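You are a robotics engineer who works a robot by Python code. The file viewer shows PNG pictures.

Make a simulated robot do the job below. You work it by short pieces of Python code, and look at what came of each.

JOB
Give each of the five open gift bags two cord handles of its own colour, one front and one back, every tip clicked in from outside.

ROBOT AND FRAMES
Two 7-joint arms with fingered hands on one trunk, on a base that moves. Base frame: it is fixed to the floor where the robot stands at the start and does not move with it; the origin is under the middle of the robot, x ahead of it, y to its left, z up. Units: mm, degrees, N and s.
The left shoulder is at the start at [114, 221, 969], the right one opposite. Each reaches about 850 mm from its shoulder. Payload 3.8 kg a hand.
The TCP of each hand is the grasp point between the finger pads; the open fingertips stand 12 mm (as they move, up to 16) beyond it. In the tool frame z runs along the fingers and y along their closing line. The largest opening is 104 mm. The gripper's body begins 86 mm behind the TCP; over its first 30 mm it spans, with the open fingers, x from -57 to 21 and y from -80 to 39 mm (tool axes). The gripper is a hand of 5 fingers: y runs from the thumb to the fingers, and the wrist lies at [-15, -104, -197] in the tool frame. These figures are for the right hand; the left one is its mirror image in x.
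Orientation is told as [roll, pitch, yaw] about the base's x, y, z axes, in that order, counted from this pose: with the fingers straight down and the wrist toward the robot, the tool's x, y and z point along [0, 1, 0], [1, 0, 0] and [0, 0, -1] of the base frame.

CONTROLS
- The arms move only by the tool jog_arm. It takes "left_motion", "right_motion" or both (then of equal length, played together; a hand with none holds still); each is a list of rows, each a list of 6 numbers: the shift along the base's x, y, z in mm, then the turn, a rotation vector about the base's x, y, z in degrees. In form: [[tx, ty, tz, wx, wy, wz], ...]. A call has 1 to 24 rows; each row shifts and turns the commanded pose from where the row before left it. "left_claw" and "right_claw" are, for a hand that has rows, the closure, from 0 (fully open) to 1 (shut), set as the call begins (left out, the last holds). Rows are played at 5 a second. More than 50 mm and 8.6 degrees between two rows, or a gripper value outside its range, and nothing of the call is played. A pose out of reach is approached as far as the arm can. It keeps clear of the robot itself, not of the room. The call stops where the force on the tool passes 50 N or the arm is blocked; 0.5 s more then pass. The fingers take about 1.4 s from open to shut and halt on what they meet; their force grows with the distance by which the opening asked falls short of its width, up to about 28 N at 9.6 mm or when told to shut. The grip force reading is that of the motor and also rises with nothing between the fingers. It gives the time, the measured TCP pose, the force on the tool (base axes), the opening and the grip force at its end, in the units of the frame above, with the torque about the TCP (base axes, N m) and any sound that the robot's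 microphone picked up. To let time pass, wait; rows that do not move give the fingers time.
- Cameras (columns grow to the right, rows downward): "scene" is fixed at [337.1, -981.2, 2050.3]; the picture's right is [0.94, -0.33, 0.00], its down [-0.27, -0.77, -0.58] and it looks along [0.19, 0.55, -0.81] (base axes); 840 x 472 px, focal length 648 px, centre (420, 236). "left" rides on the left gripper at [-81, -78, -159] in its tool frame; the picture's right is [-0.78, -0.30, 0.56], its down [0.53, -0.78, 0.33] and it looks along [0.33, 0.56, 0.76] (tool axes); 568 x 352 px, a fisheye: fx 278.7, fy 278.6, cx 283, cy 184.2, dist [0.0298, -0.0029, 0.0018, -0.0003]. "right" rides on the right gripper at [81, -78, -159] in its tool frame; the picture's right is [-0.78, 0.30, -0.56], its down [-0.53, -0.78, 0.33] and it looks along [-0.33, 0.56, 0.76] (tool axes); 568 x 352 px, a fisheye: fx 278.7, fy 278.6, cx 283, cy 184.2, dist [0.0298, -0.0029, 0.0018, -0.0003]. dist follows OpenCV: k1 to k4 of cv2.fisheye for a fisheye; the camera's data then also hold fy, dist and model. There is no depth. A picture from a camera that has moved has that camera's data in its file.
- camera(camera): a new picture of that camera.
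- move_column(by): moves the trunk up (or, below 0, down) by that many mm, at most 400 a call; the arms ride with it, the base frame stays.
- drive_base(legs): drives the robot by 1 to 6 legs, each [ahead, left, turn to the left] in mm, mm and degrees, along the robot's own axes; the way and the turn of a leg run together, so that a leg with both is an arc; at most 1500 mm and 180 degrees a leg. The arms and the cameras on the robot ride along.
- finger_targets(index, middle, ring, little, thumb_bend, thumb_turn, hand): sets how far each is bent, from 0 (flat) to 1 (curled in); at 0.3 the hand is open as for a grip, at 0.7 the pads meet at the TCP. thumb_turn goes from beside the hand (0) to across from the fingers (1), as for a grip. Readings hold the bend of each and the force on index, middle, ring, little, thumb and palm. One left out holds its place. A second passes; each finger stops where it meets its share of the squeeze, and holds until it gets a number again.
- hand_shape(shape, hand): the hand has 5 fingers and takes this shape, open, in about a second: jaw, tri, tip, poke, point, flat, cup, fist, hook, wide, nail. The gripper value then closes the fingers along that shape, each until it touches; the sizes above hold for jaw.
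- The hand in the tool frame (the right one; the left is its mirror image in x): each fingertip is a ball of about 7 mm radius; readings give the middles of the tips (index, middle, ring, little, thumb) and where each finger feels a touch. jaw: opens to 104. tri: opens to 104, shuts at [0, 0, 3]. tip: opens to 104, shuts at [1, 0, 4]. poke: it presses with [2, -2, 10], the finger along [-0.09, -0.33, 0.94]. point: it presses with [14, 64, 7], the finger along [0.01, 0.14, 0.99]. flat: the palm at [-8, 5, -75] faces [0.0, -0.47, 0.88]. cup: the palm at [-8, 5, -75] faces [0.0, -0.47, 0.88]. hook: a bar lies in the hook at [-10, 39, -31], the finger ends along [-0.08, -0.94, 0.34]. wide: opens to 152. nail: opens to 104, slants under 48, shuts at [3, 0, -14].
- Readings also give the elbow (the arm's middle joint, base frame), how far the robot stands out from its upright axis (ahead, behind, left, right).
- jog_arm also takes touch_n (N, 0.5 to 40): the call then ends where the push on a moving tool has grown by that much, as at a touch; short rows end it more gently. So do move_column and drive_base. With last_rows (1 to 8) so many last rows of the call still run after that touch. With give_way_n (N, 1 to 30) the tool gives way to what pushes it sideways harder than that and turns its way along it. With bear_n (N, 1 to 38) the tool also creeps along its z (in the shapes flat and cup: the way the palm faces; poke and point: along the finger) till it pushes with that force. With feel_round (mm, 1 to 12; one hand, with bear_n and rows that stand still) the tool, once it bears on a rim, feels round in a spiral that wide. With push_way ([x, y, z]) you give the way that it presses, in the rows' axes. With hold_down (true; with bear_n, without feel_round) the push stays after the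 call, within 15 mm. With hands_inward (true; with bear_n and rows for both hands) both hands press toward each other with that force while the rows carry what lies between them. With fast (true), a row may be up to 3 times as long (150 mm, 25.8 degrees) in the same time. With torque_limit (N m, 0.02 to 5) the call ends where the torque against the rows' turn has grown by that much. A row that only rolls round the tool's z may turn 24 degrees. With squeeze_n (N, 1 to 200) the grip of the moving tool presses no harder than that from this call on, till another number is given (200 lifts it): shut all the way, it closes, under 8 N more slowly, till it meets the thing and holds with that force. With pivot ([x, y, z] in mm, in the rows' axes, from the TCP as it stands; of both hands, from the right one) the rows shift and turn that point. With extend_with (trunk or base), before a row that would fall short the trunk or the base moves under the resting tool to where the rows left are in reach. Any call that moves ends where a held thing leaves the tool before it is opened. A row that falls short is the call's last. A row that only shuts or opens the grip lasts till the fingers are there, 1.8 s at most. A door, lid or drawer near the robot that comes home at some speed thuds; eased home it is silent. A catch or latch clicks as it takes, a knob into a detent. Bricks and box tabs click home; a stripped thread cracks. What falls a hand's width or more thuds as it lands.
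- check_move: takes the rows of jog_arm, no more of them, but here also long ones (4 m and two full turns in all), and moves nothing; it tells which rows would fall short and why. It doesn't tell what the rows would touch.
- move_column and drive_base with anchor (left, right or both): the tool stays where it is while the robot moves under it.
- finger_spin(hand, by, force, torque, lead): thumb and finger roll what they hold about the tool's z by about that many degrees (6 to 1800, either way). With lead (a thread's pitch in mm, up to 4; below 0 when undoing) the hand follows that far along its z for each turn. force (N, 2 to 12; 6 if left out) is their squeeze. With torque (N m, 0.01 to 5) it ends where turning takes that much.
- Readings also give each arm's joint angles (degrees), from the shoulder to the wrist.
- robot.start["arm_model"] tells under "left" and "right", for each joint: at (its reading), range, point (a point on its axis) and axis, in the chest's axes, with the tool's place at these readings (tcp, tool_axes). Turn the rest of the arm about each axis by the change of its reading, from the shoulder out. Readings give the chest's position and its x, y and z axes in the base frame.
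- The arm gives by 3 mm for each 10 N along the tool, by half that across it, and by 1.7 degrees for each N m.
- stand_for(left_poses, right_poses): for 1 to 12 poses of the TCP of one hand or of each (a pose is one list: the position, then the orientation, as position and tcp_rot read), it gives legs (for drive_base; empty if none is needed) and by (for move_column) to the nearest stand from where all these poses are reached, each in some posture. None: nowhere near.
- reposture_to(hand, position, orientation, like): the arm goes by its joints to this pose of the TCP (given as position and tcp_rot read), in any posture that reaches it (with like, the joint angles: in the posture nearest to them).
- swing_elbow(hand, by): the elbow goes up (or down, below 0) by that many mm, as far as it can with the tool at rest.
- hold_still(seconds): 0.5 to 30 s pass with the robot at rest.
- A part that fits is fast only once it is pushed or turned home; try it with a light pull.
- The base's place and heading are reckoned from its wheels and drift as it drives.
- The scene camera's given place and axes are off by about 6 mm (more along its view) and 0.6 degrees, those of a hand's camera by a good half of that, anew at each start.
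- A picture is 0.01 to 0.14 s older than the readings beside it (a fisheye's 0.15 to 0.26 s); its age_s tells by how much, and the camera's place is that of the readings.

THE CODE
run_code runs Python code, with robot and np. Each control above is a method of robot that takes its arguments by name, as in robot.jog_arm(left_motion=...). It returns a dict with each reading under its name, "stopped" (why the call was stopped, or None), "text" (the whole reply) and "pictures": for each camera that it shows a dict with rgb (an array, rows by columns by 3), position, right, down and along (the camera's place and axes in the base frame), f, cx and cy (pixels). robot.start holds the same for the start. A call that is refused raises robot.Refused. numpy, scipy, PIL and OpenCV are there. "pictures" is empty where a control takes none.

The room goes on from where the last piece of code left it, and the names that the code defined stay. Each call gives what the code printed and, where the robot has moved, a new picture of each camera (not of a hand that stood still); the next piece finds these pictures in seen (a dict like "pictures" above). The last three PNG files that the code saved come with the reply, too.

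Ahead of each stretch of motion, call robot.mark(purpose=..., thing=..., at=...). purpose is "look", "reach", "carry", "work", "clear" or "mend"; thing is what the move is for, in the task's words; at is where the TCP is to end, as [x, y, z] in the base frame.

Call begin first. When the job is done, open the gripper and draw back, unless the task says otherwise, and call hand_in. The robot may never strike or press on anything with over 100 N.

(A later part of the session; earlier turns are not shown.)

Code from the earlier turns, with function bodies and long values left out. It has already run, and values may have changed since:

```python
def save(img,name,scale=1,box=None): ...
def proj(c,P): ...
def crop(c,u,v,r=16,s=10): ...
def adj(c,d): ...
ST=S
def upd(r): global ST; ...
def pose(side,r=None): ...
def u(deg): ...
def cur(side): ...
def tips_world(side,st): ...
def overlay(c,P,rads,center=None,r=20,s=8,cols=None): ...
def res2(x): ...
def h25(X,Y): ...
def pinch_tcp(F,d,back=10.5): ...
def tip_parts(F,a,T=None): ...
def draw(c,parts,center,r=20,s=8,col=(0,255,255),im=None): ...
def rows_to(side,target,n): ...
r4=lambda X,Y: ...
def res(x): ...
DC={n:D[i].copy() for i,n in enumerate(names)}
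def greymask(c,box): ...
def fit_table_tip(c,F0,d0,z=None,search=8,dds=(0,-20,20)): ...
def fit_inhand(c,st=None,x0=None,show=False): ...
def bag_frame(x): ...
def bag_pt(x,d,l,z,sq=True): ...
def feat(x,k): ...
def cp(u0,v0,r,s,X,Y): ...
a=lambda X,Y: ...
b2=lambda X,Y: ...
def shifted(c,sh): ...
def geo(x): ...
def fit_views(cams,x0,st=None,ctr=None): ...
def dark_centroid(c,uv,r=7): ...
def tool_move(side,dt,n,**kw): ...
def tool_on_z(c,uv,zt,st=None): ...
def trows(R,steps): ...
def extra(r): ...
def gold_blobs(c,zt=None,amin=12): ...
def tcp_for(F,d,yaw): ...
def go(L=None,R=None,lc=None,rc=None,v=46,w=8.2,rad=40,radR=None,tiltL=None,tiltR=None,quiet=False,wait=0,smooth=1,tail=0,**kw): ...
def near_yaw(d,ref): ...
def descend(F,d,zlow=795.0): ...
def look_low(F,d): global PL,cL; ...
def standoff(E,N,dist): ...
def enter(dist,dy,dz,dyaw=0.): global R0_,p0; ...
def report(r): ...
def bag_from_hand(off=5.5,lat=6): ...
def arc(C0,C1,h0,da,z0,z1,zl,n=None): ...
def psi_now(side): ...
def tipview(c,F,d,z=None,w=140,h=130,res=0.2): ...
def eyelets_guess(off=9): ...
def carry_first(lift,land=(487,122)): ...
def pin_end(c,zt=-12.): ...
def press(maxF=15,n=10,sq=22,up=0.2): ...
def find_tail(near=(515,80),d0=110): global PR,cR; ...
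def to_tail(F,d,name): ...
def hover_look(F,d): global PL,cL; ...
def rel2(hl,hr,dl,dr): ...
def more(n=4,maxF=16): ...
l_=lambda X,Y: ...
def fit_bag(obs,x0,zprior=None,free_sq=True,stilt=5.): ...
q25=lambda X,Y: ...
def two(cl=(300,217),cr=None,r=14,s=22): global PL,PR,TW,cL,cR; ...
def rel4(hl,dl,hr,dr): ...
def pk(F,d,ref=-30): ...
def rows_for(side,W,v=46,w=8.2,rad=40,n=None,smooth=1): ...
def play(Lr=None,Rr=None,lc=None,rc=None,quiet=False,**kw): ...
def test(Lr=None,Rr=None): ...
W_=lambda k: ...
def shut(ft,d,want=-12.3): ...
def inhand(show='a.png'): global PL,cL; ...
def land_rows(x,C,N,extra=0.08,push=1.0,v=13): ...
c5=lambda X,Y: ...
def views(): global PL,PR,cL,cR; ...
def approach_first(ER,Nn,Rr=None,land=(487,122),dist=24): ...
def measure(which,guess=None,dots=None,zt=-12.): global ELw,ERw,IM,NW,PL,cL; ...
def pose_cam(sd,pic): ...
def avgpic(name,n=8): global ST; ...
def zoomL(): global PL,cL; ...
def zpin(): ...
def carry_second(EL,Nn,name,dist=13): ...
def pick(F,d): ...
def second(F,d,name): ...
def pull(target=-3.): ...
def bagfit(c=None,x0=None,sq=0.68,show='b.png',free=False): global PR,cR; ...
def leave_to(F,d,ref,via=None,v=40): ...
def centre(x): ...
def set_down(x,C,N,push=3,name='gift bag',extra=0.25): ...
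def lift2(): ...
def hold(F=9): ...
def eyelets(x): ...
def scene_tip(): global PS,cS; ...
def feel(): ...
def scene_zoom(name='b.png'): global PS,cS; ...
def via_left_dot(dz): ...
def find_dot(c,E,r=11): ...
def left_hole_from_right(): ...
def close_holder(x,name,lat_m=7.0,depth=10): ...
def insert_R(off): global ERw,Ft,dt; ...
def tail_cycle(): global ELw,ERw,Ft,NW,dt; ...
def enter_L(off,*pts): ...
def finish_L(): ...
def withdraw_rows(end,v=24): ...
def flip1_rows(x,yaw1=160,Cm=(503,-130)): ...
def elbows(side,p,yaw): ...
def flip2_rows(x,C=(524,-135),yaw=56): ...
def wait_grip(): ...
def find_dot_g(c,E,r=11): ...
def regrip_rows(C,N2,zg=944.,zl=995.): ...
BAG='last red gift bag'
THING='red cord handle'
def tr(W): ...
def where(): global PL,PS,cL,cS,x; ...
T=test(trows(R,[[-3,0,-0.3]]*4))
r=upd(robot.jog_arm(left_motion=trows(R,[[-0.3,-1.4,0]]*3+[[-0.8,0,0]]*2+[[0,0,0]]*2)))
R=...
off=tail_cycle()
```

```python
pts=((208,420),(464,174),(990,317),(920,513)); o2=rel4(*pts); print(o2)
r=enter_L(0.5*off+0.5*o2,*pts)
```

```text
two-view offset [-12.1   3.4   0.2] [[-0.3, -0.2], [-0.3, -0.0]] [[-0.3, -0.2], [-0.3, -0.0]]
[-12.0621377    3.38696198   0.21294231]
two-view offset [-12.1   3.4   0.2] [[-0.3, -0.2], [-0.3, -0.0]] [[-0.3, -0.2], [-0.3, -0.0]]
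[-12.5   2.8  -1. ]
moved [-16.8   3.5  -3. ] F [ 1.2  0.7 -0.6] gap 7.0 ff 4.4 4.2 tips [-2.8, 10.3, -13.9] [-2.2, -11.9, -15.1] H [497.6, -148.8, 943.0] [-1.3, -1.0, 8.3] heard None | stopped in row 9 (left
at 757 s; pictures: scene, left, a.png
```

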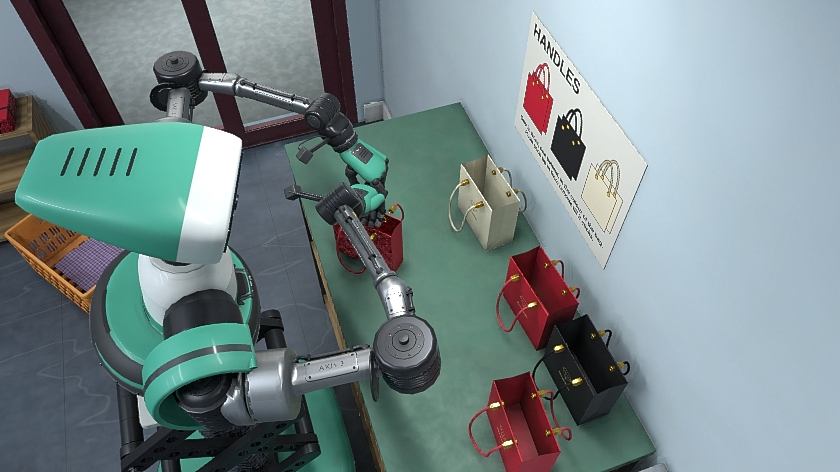

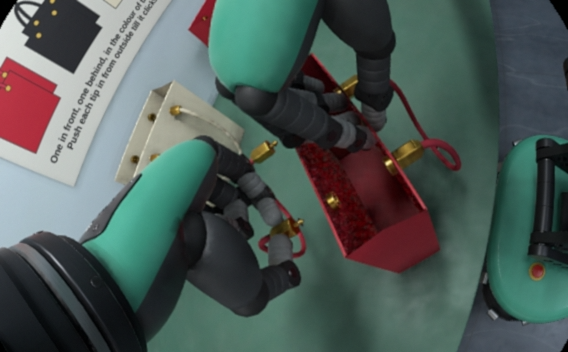

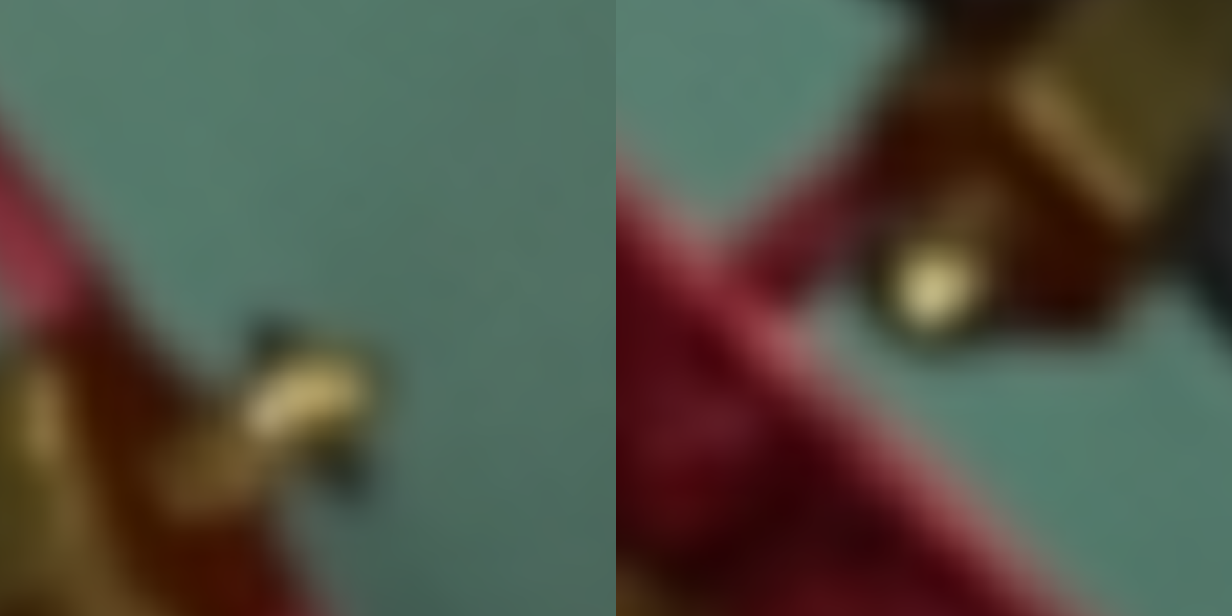

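```python
print(finish_L())
```

```text
moved [-26.9   2.5  -6.4] F [ 8.9 -1.  -0.2] gap 4.5 ff 21.2 21.4 tips [-3.8, 8.8, -13.3] [-1.7, -11.5, -13.6] H [495.9, -149.4, 942.3] [-6.1, -6.4, 8.8] heard snap | 
moved [-21.4   3.5  -4. ] F [-2.1 -0.   1.1] gap 4.7 ff 20.4 21.2 tips [-3.8, 8.8, -13.3] [-4.0, -11.9, -13.8] H [498.2, -148.9, 942.7] [0.7, 2.5, 8.3] heard None | 
True
at 761 s; pictures: scene
```

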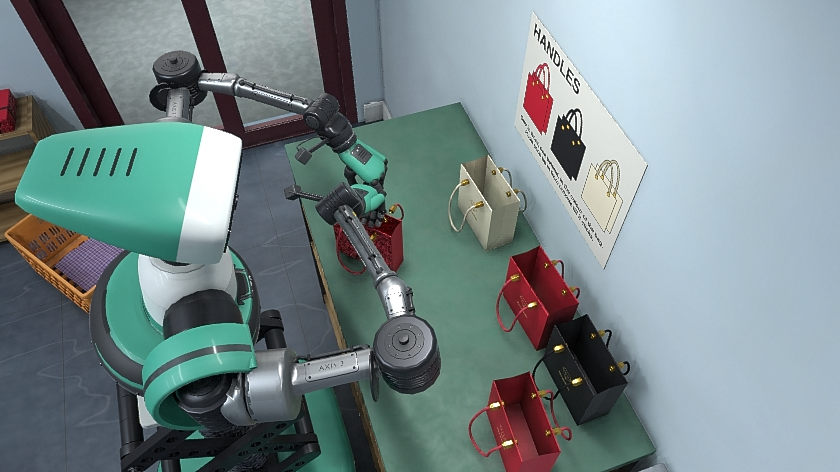

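```python
cl=cur('left'); n_=u(cl[3]+90)
L1=W_(2)+rows_for('left',[[*(cl[:3]+6*n_+[0,0,22]),cl[3]],[*(cl[:3]+60*n_+[0,0,60]),cl[3]]],v=24,rad=[15])
robot.mark(purpose='clear',thing=THING,at=[530.,130.,1060.]); r=play(L1,lc=0.78)
if not r['stopped']:
    cr=cur('right'); L2=rows_for('left',[[530,130,1060,-45]],v=40); R2=W_(3)+rows_for('right',[[cr[0],cr[1],1008,cr[3]]],v=26)
    T=test(L2,R2); print(T)
    if 'every row' in T[1]:
        robot.mark(purpose='clear',thing=BAG,at=[540.,-330.,1085.]); r=play(L2,R2,lc=0.0,rc=0.66)
        R3=rows_for('right',[[cr[0]+8,cr[1]-25,1060,cr[3]-2],[540,-330,1085,40]],v=40,rad=50); T=test(None,R3); print(T)
        if 'every row' in T[1] and not r['stopped']: r=play(None,R3,rc=0.0)
```

```text
t 764.2 stopped: None | sound: []
  left [583.9, -34.8, 986.3] [0.0, 0.1, -47.7] F [0.0, 1.0, 0.0] gap 23.1 grip 0.1 ff [0.1, 0.1, 0.1, 0.1, 0.0, 0.0] q [72, 82, -51, 118, 100, -66, -13] elb [248, 214, 1113]
(6, 'every row is in reach')
t 766.4 stopped: None | sound: []
  left [530.1, 130.1, 1061.2] [0.2, 0.0, -44.4] F [-0.1, 0.5, 0.2] gap 97.5 grip 0.0 ff [0.0, 0.1, 0.0, 0.0, 0.1, 0.1] q [77, 102, -48, 105, 122, -77, -38] elb [151, 216, 1159]
  right [498.2, -148.2, 1004.5] [0.0, 0.3, 52.9] F [0.7, -0.7, 0.1] gap 35.3 grip 0.0 ff [0.1, 0.0, 0.1, 0.0, 0.0, 0.0] q [112, 16, -86, 114, 76, -66, 50] elb [465, -569, 1185]
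(7, 'every row is in reach')
t 768.6 stopped: None | sound: []
  right [541.0, -330.5, 1082.9] [-0.1, 0.0, 39.9] F [-0.2, 0.2, 0.0] gap 98.5 grip 0.1 ff [0.0, 0.0, 0.0, 0.1, 0.1, 0.1] q [114, 48, -76, 124, 89, -76, 40] elb [386, -716, 1190]
at 769 s; pictures: scene, right, left
```

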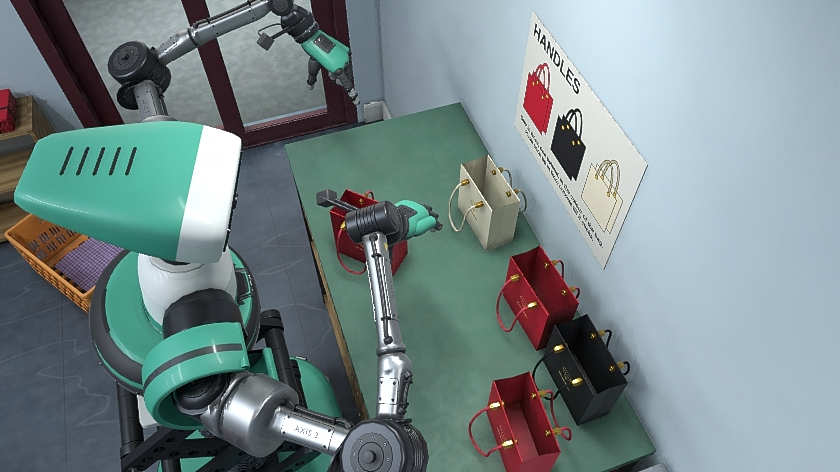

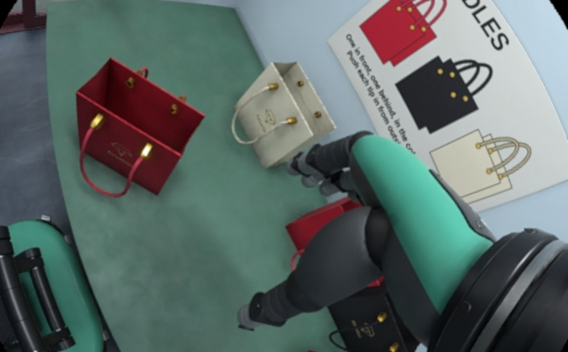

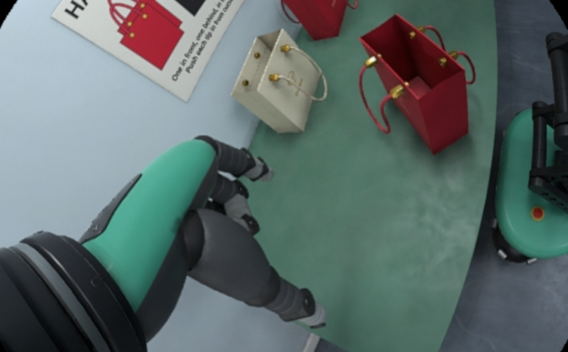

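```python
PS=avgpic('scene',20); PL=avgpic('left',8); PR=avgpic('right',8)
save(np.vstack([np.hstack([crop(PS,487,200,55,6),crop(PS,538,297,55,6)]),np.hstack([crop(PS,585,368,55,6),crop(PS,522,420,55,6)])]),'a.png')
save(np.hstack([crop(PL,415,85,80,4),crop(PR,140,127,80,4)]),'b.png')
print(ST['left_finger_gap'],ST['right_finger_gap'],ST['left_position'],ST['right_position'])
```

```text
97.5 98.5 [530.31, 129.18, 1059.74] [538.55, -329.84, 1082.78]
at 774 s; pictures: a.png, b.png
```

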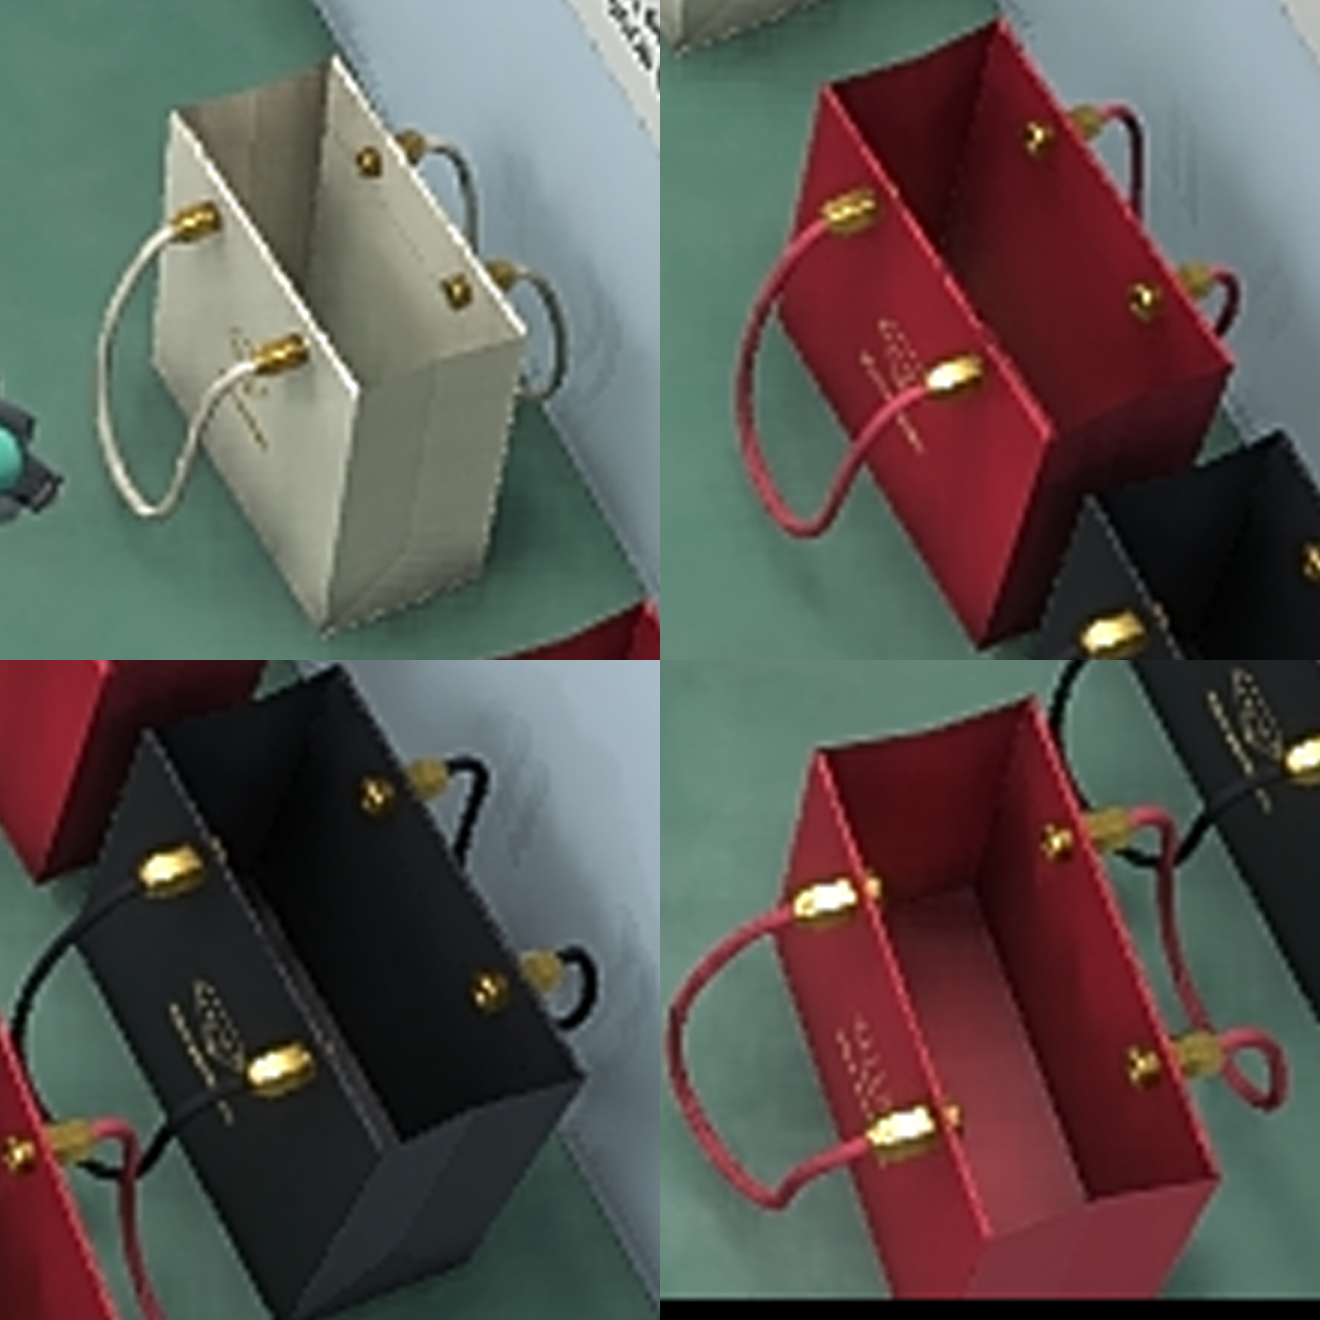

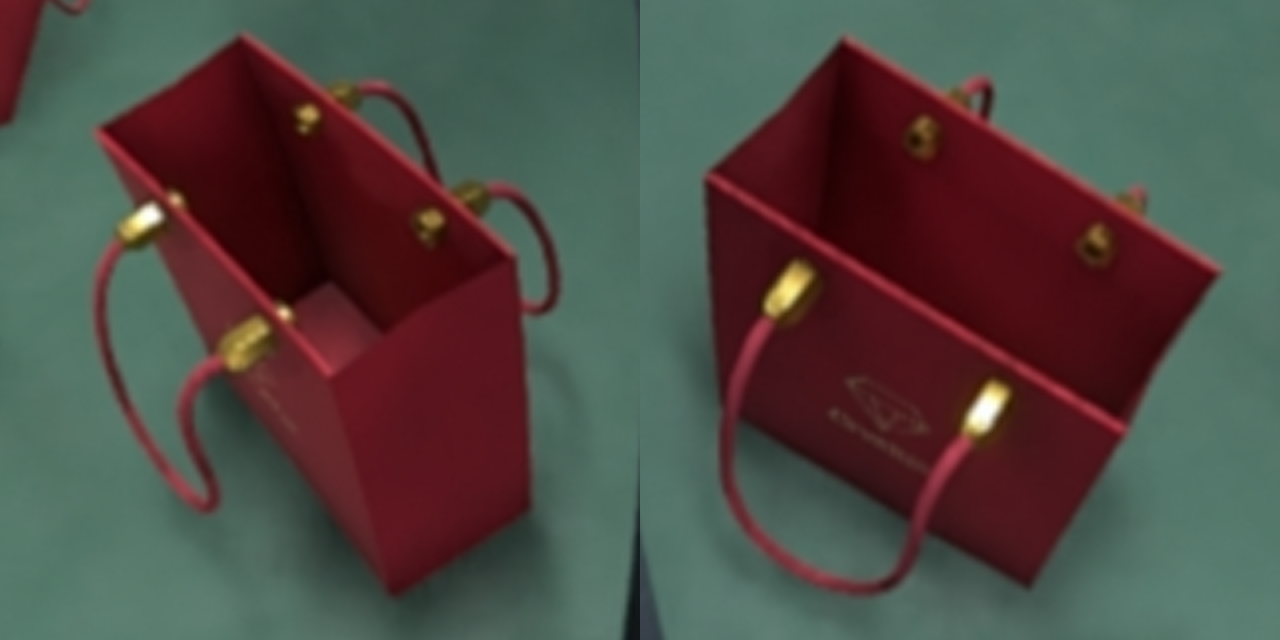

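Request:
hand_in()

```text
Handed in.
```

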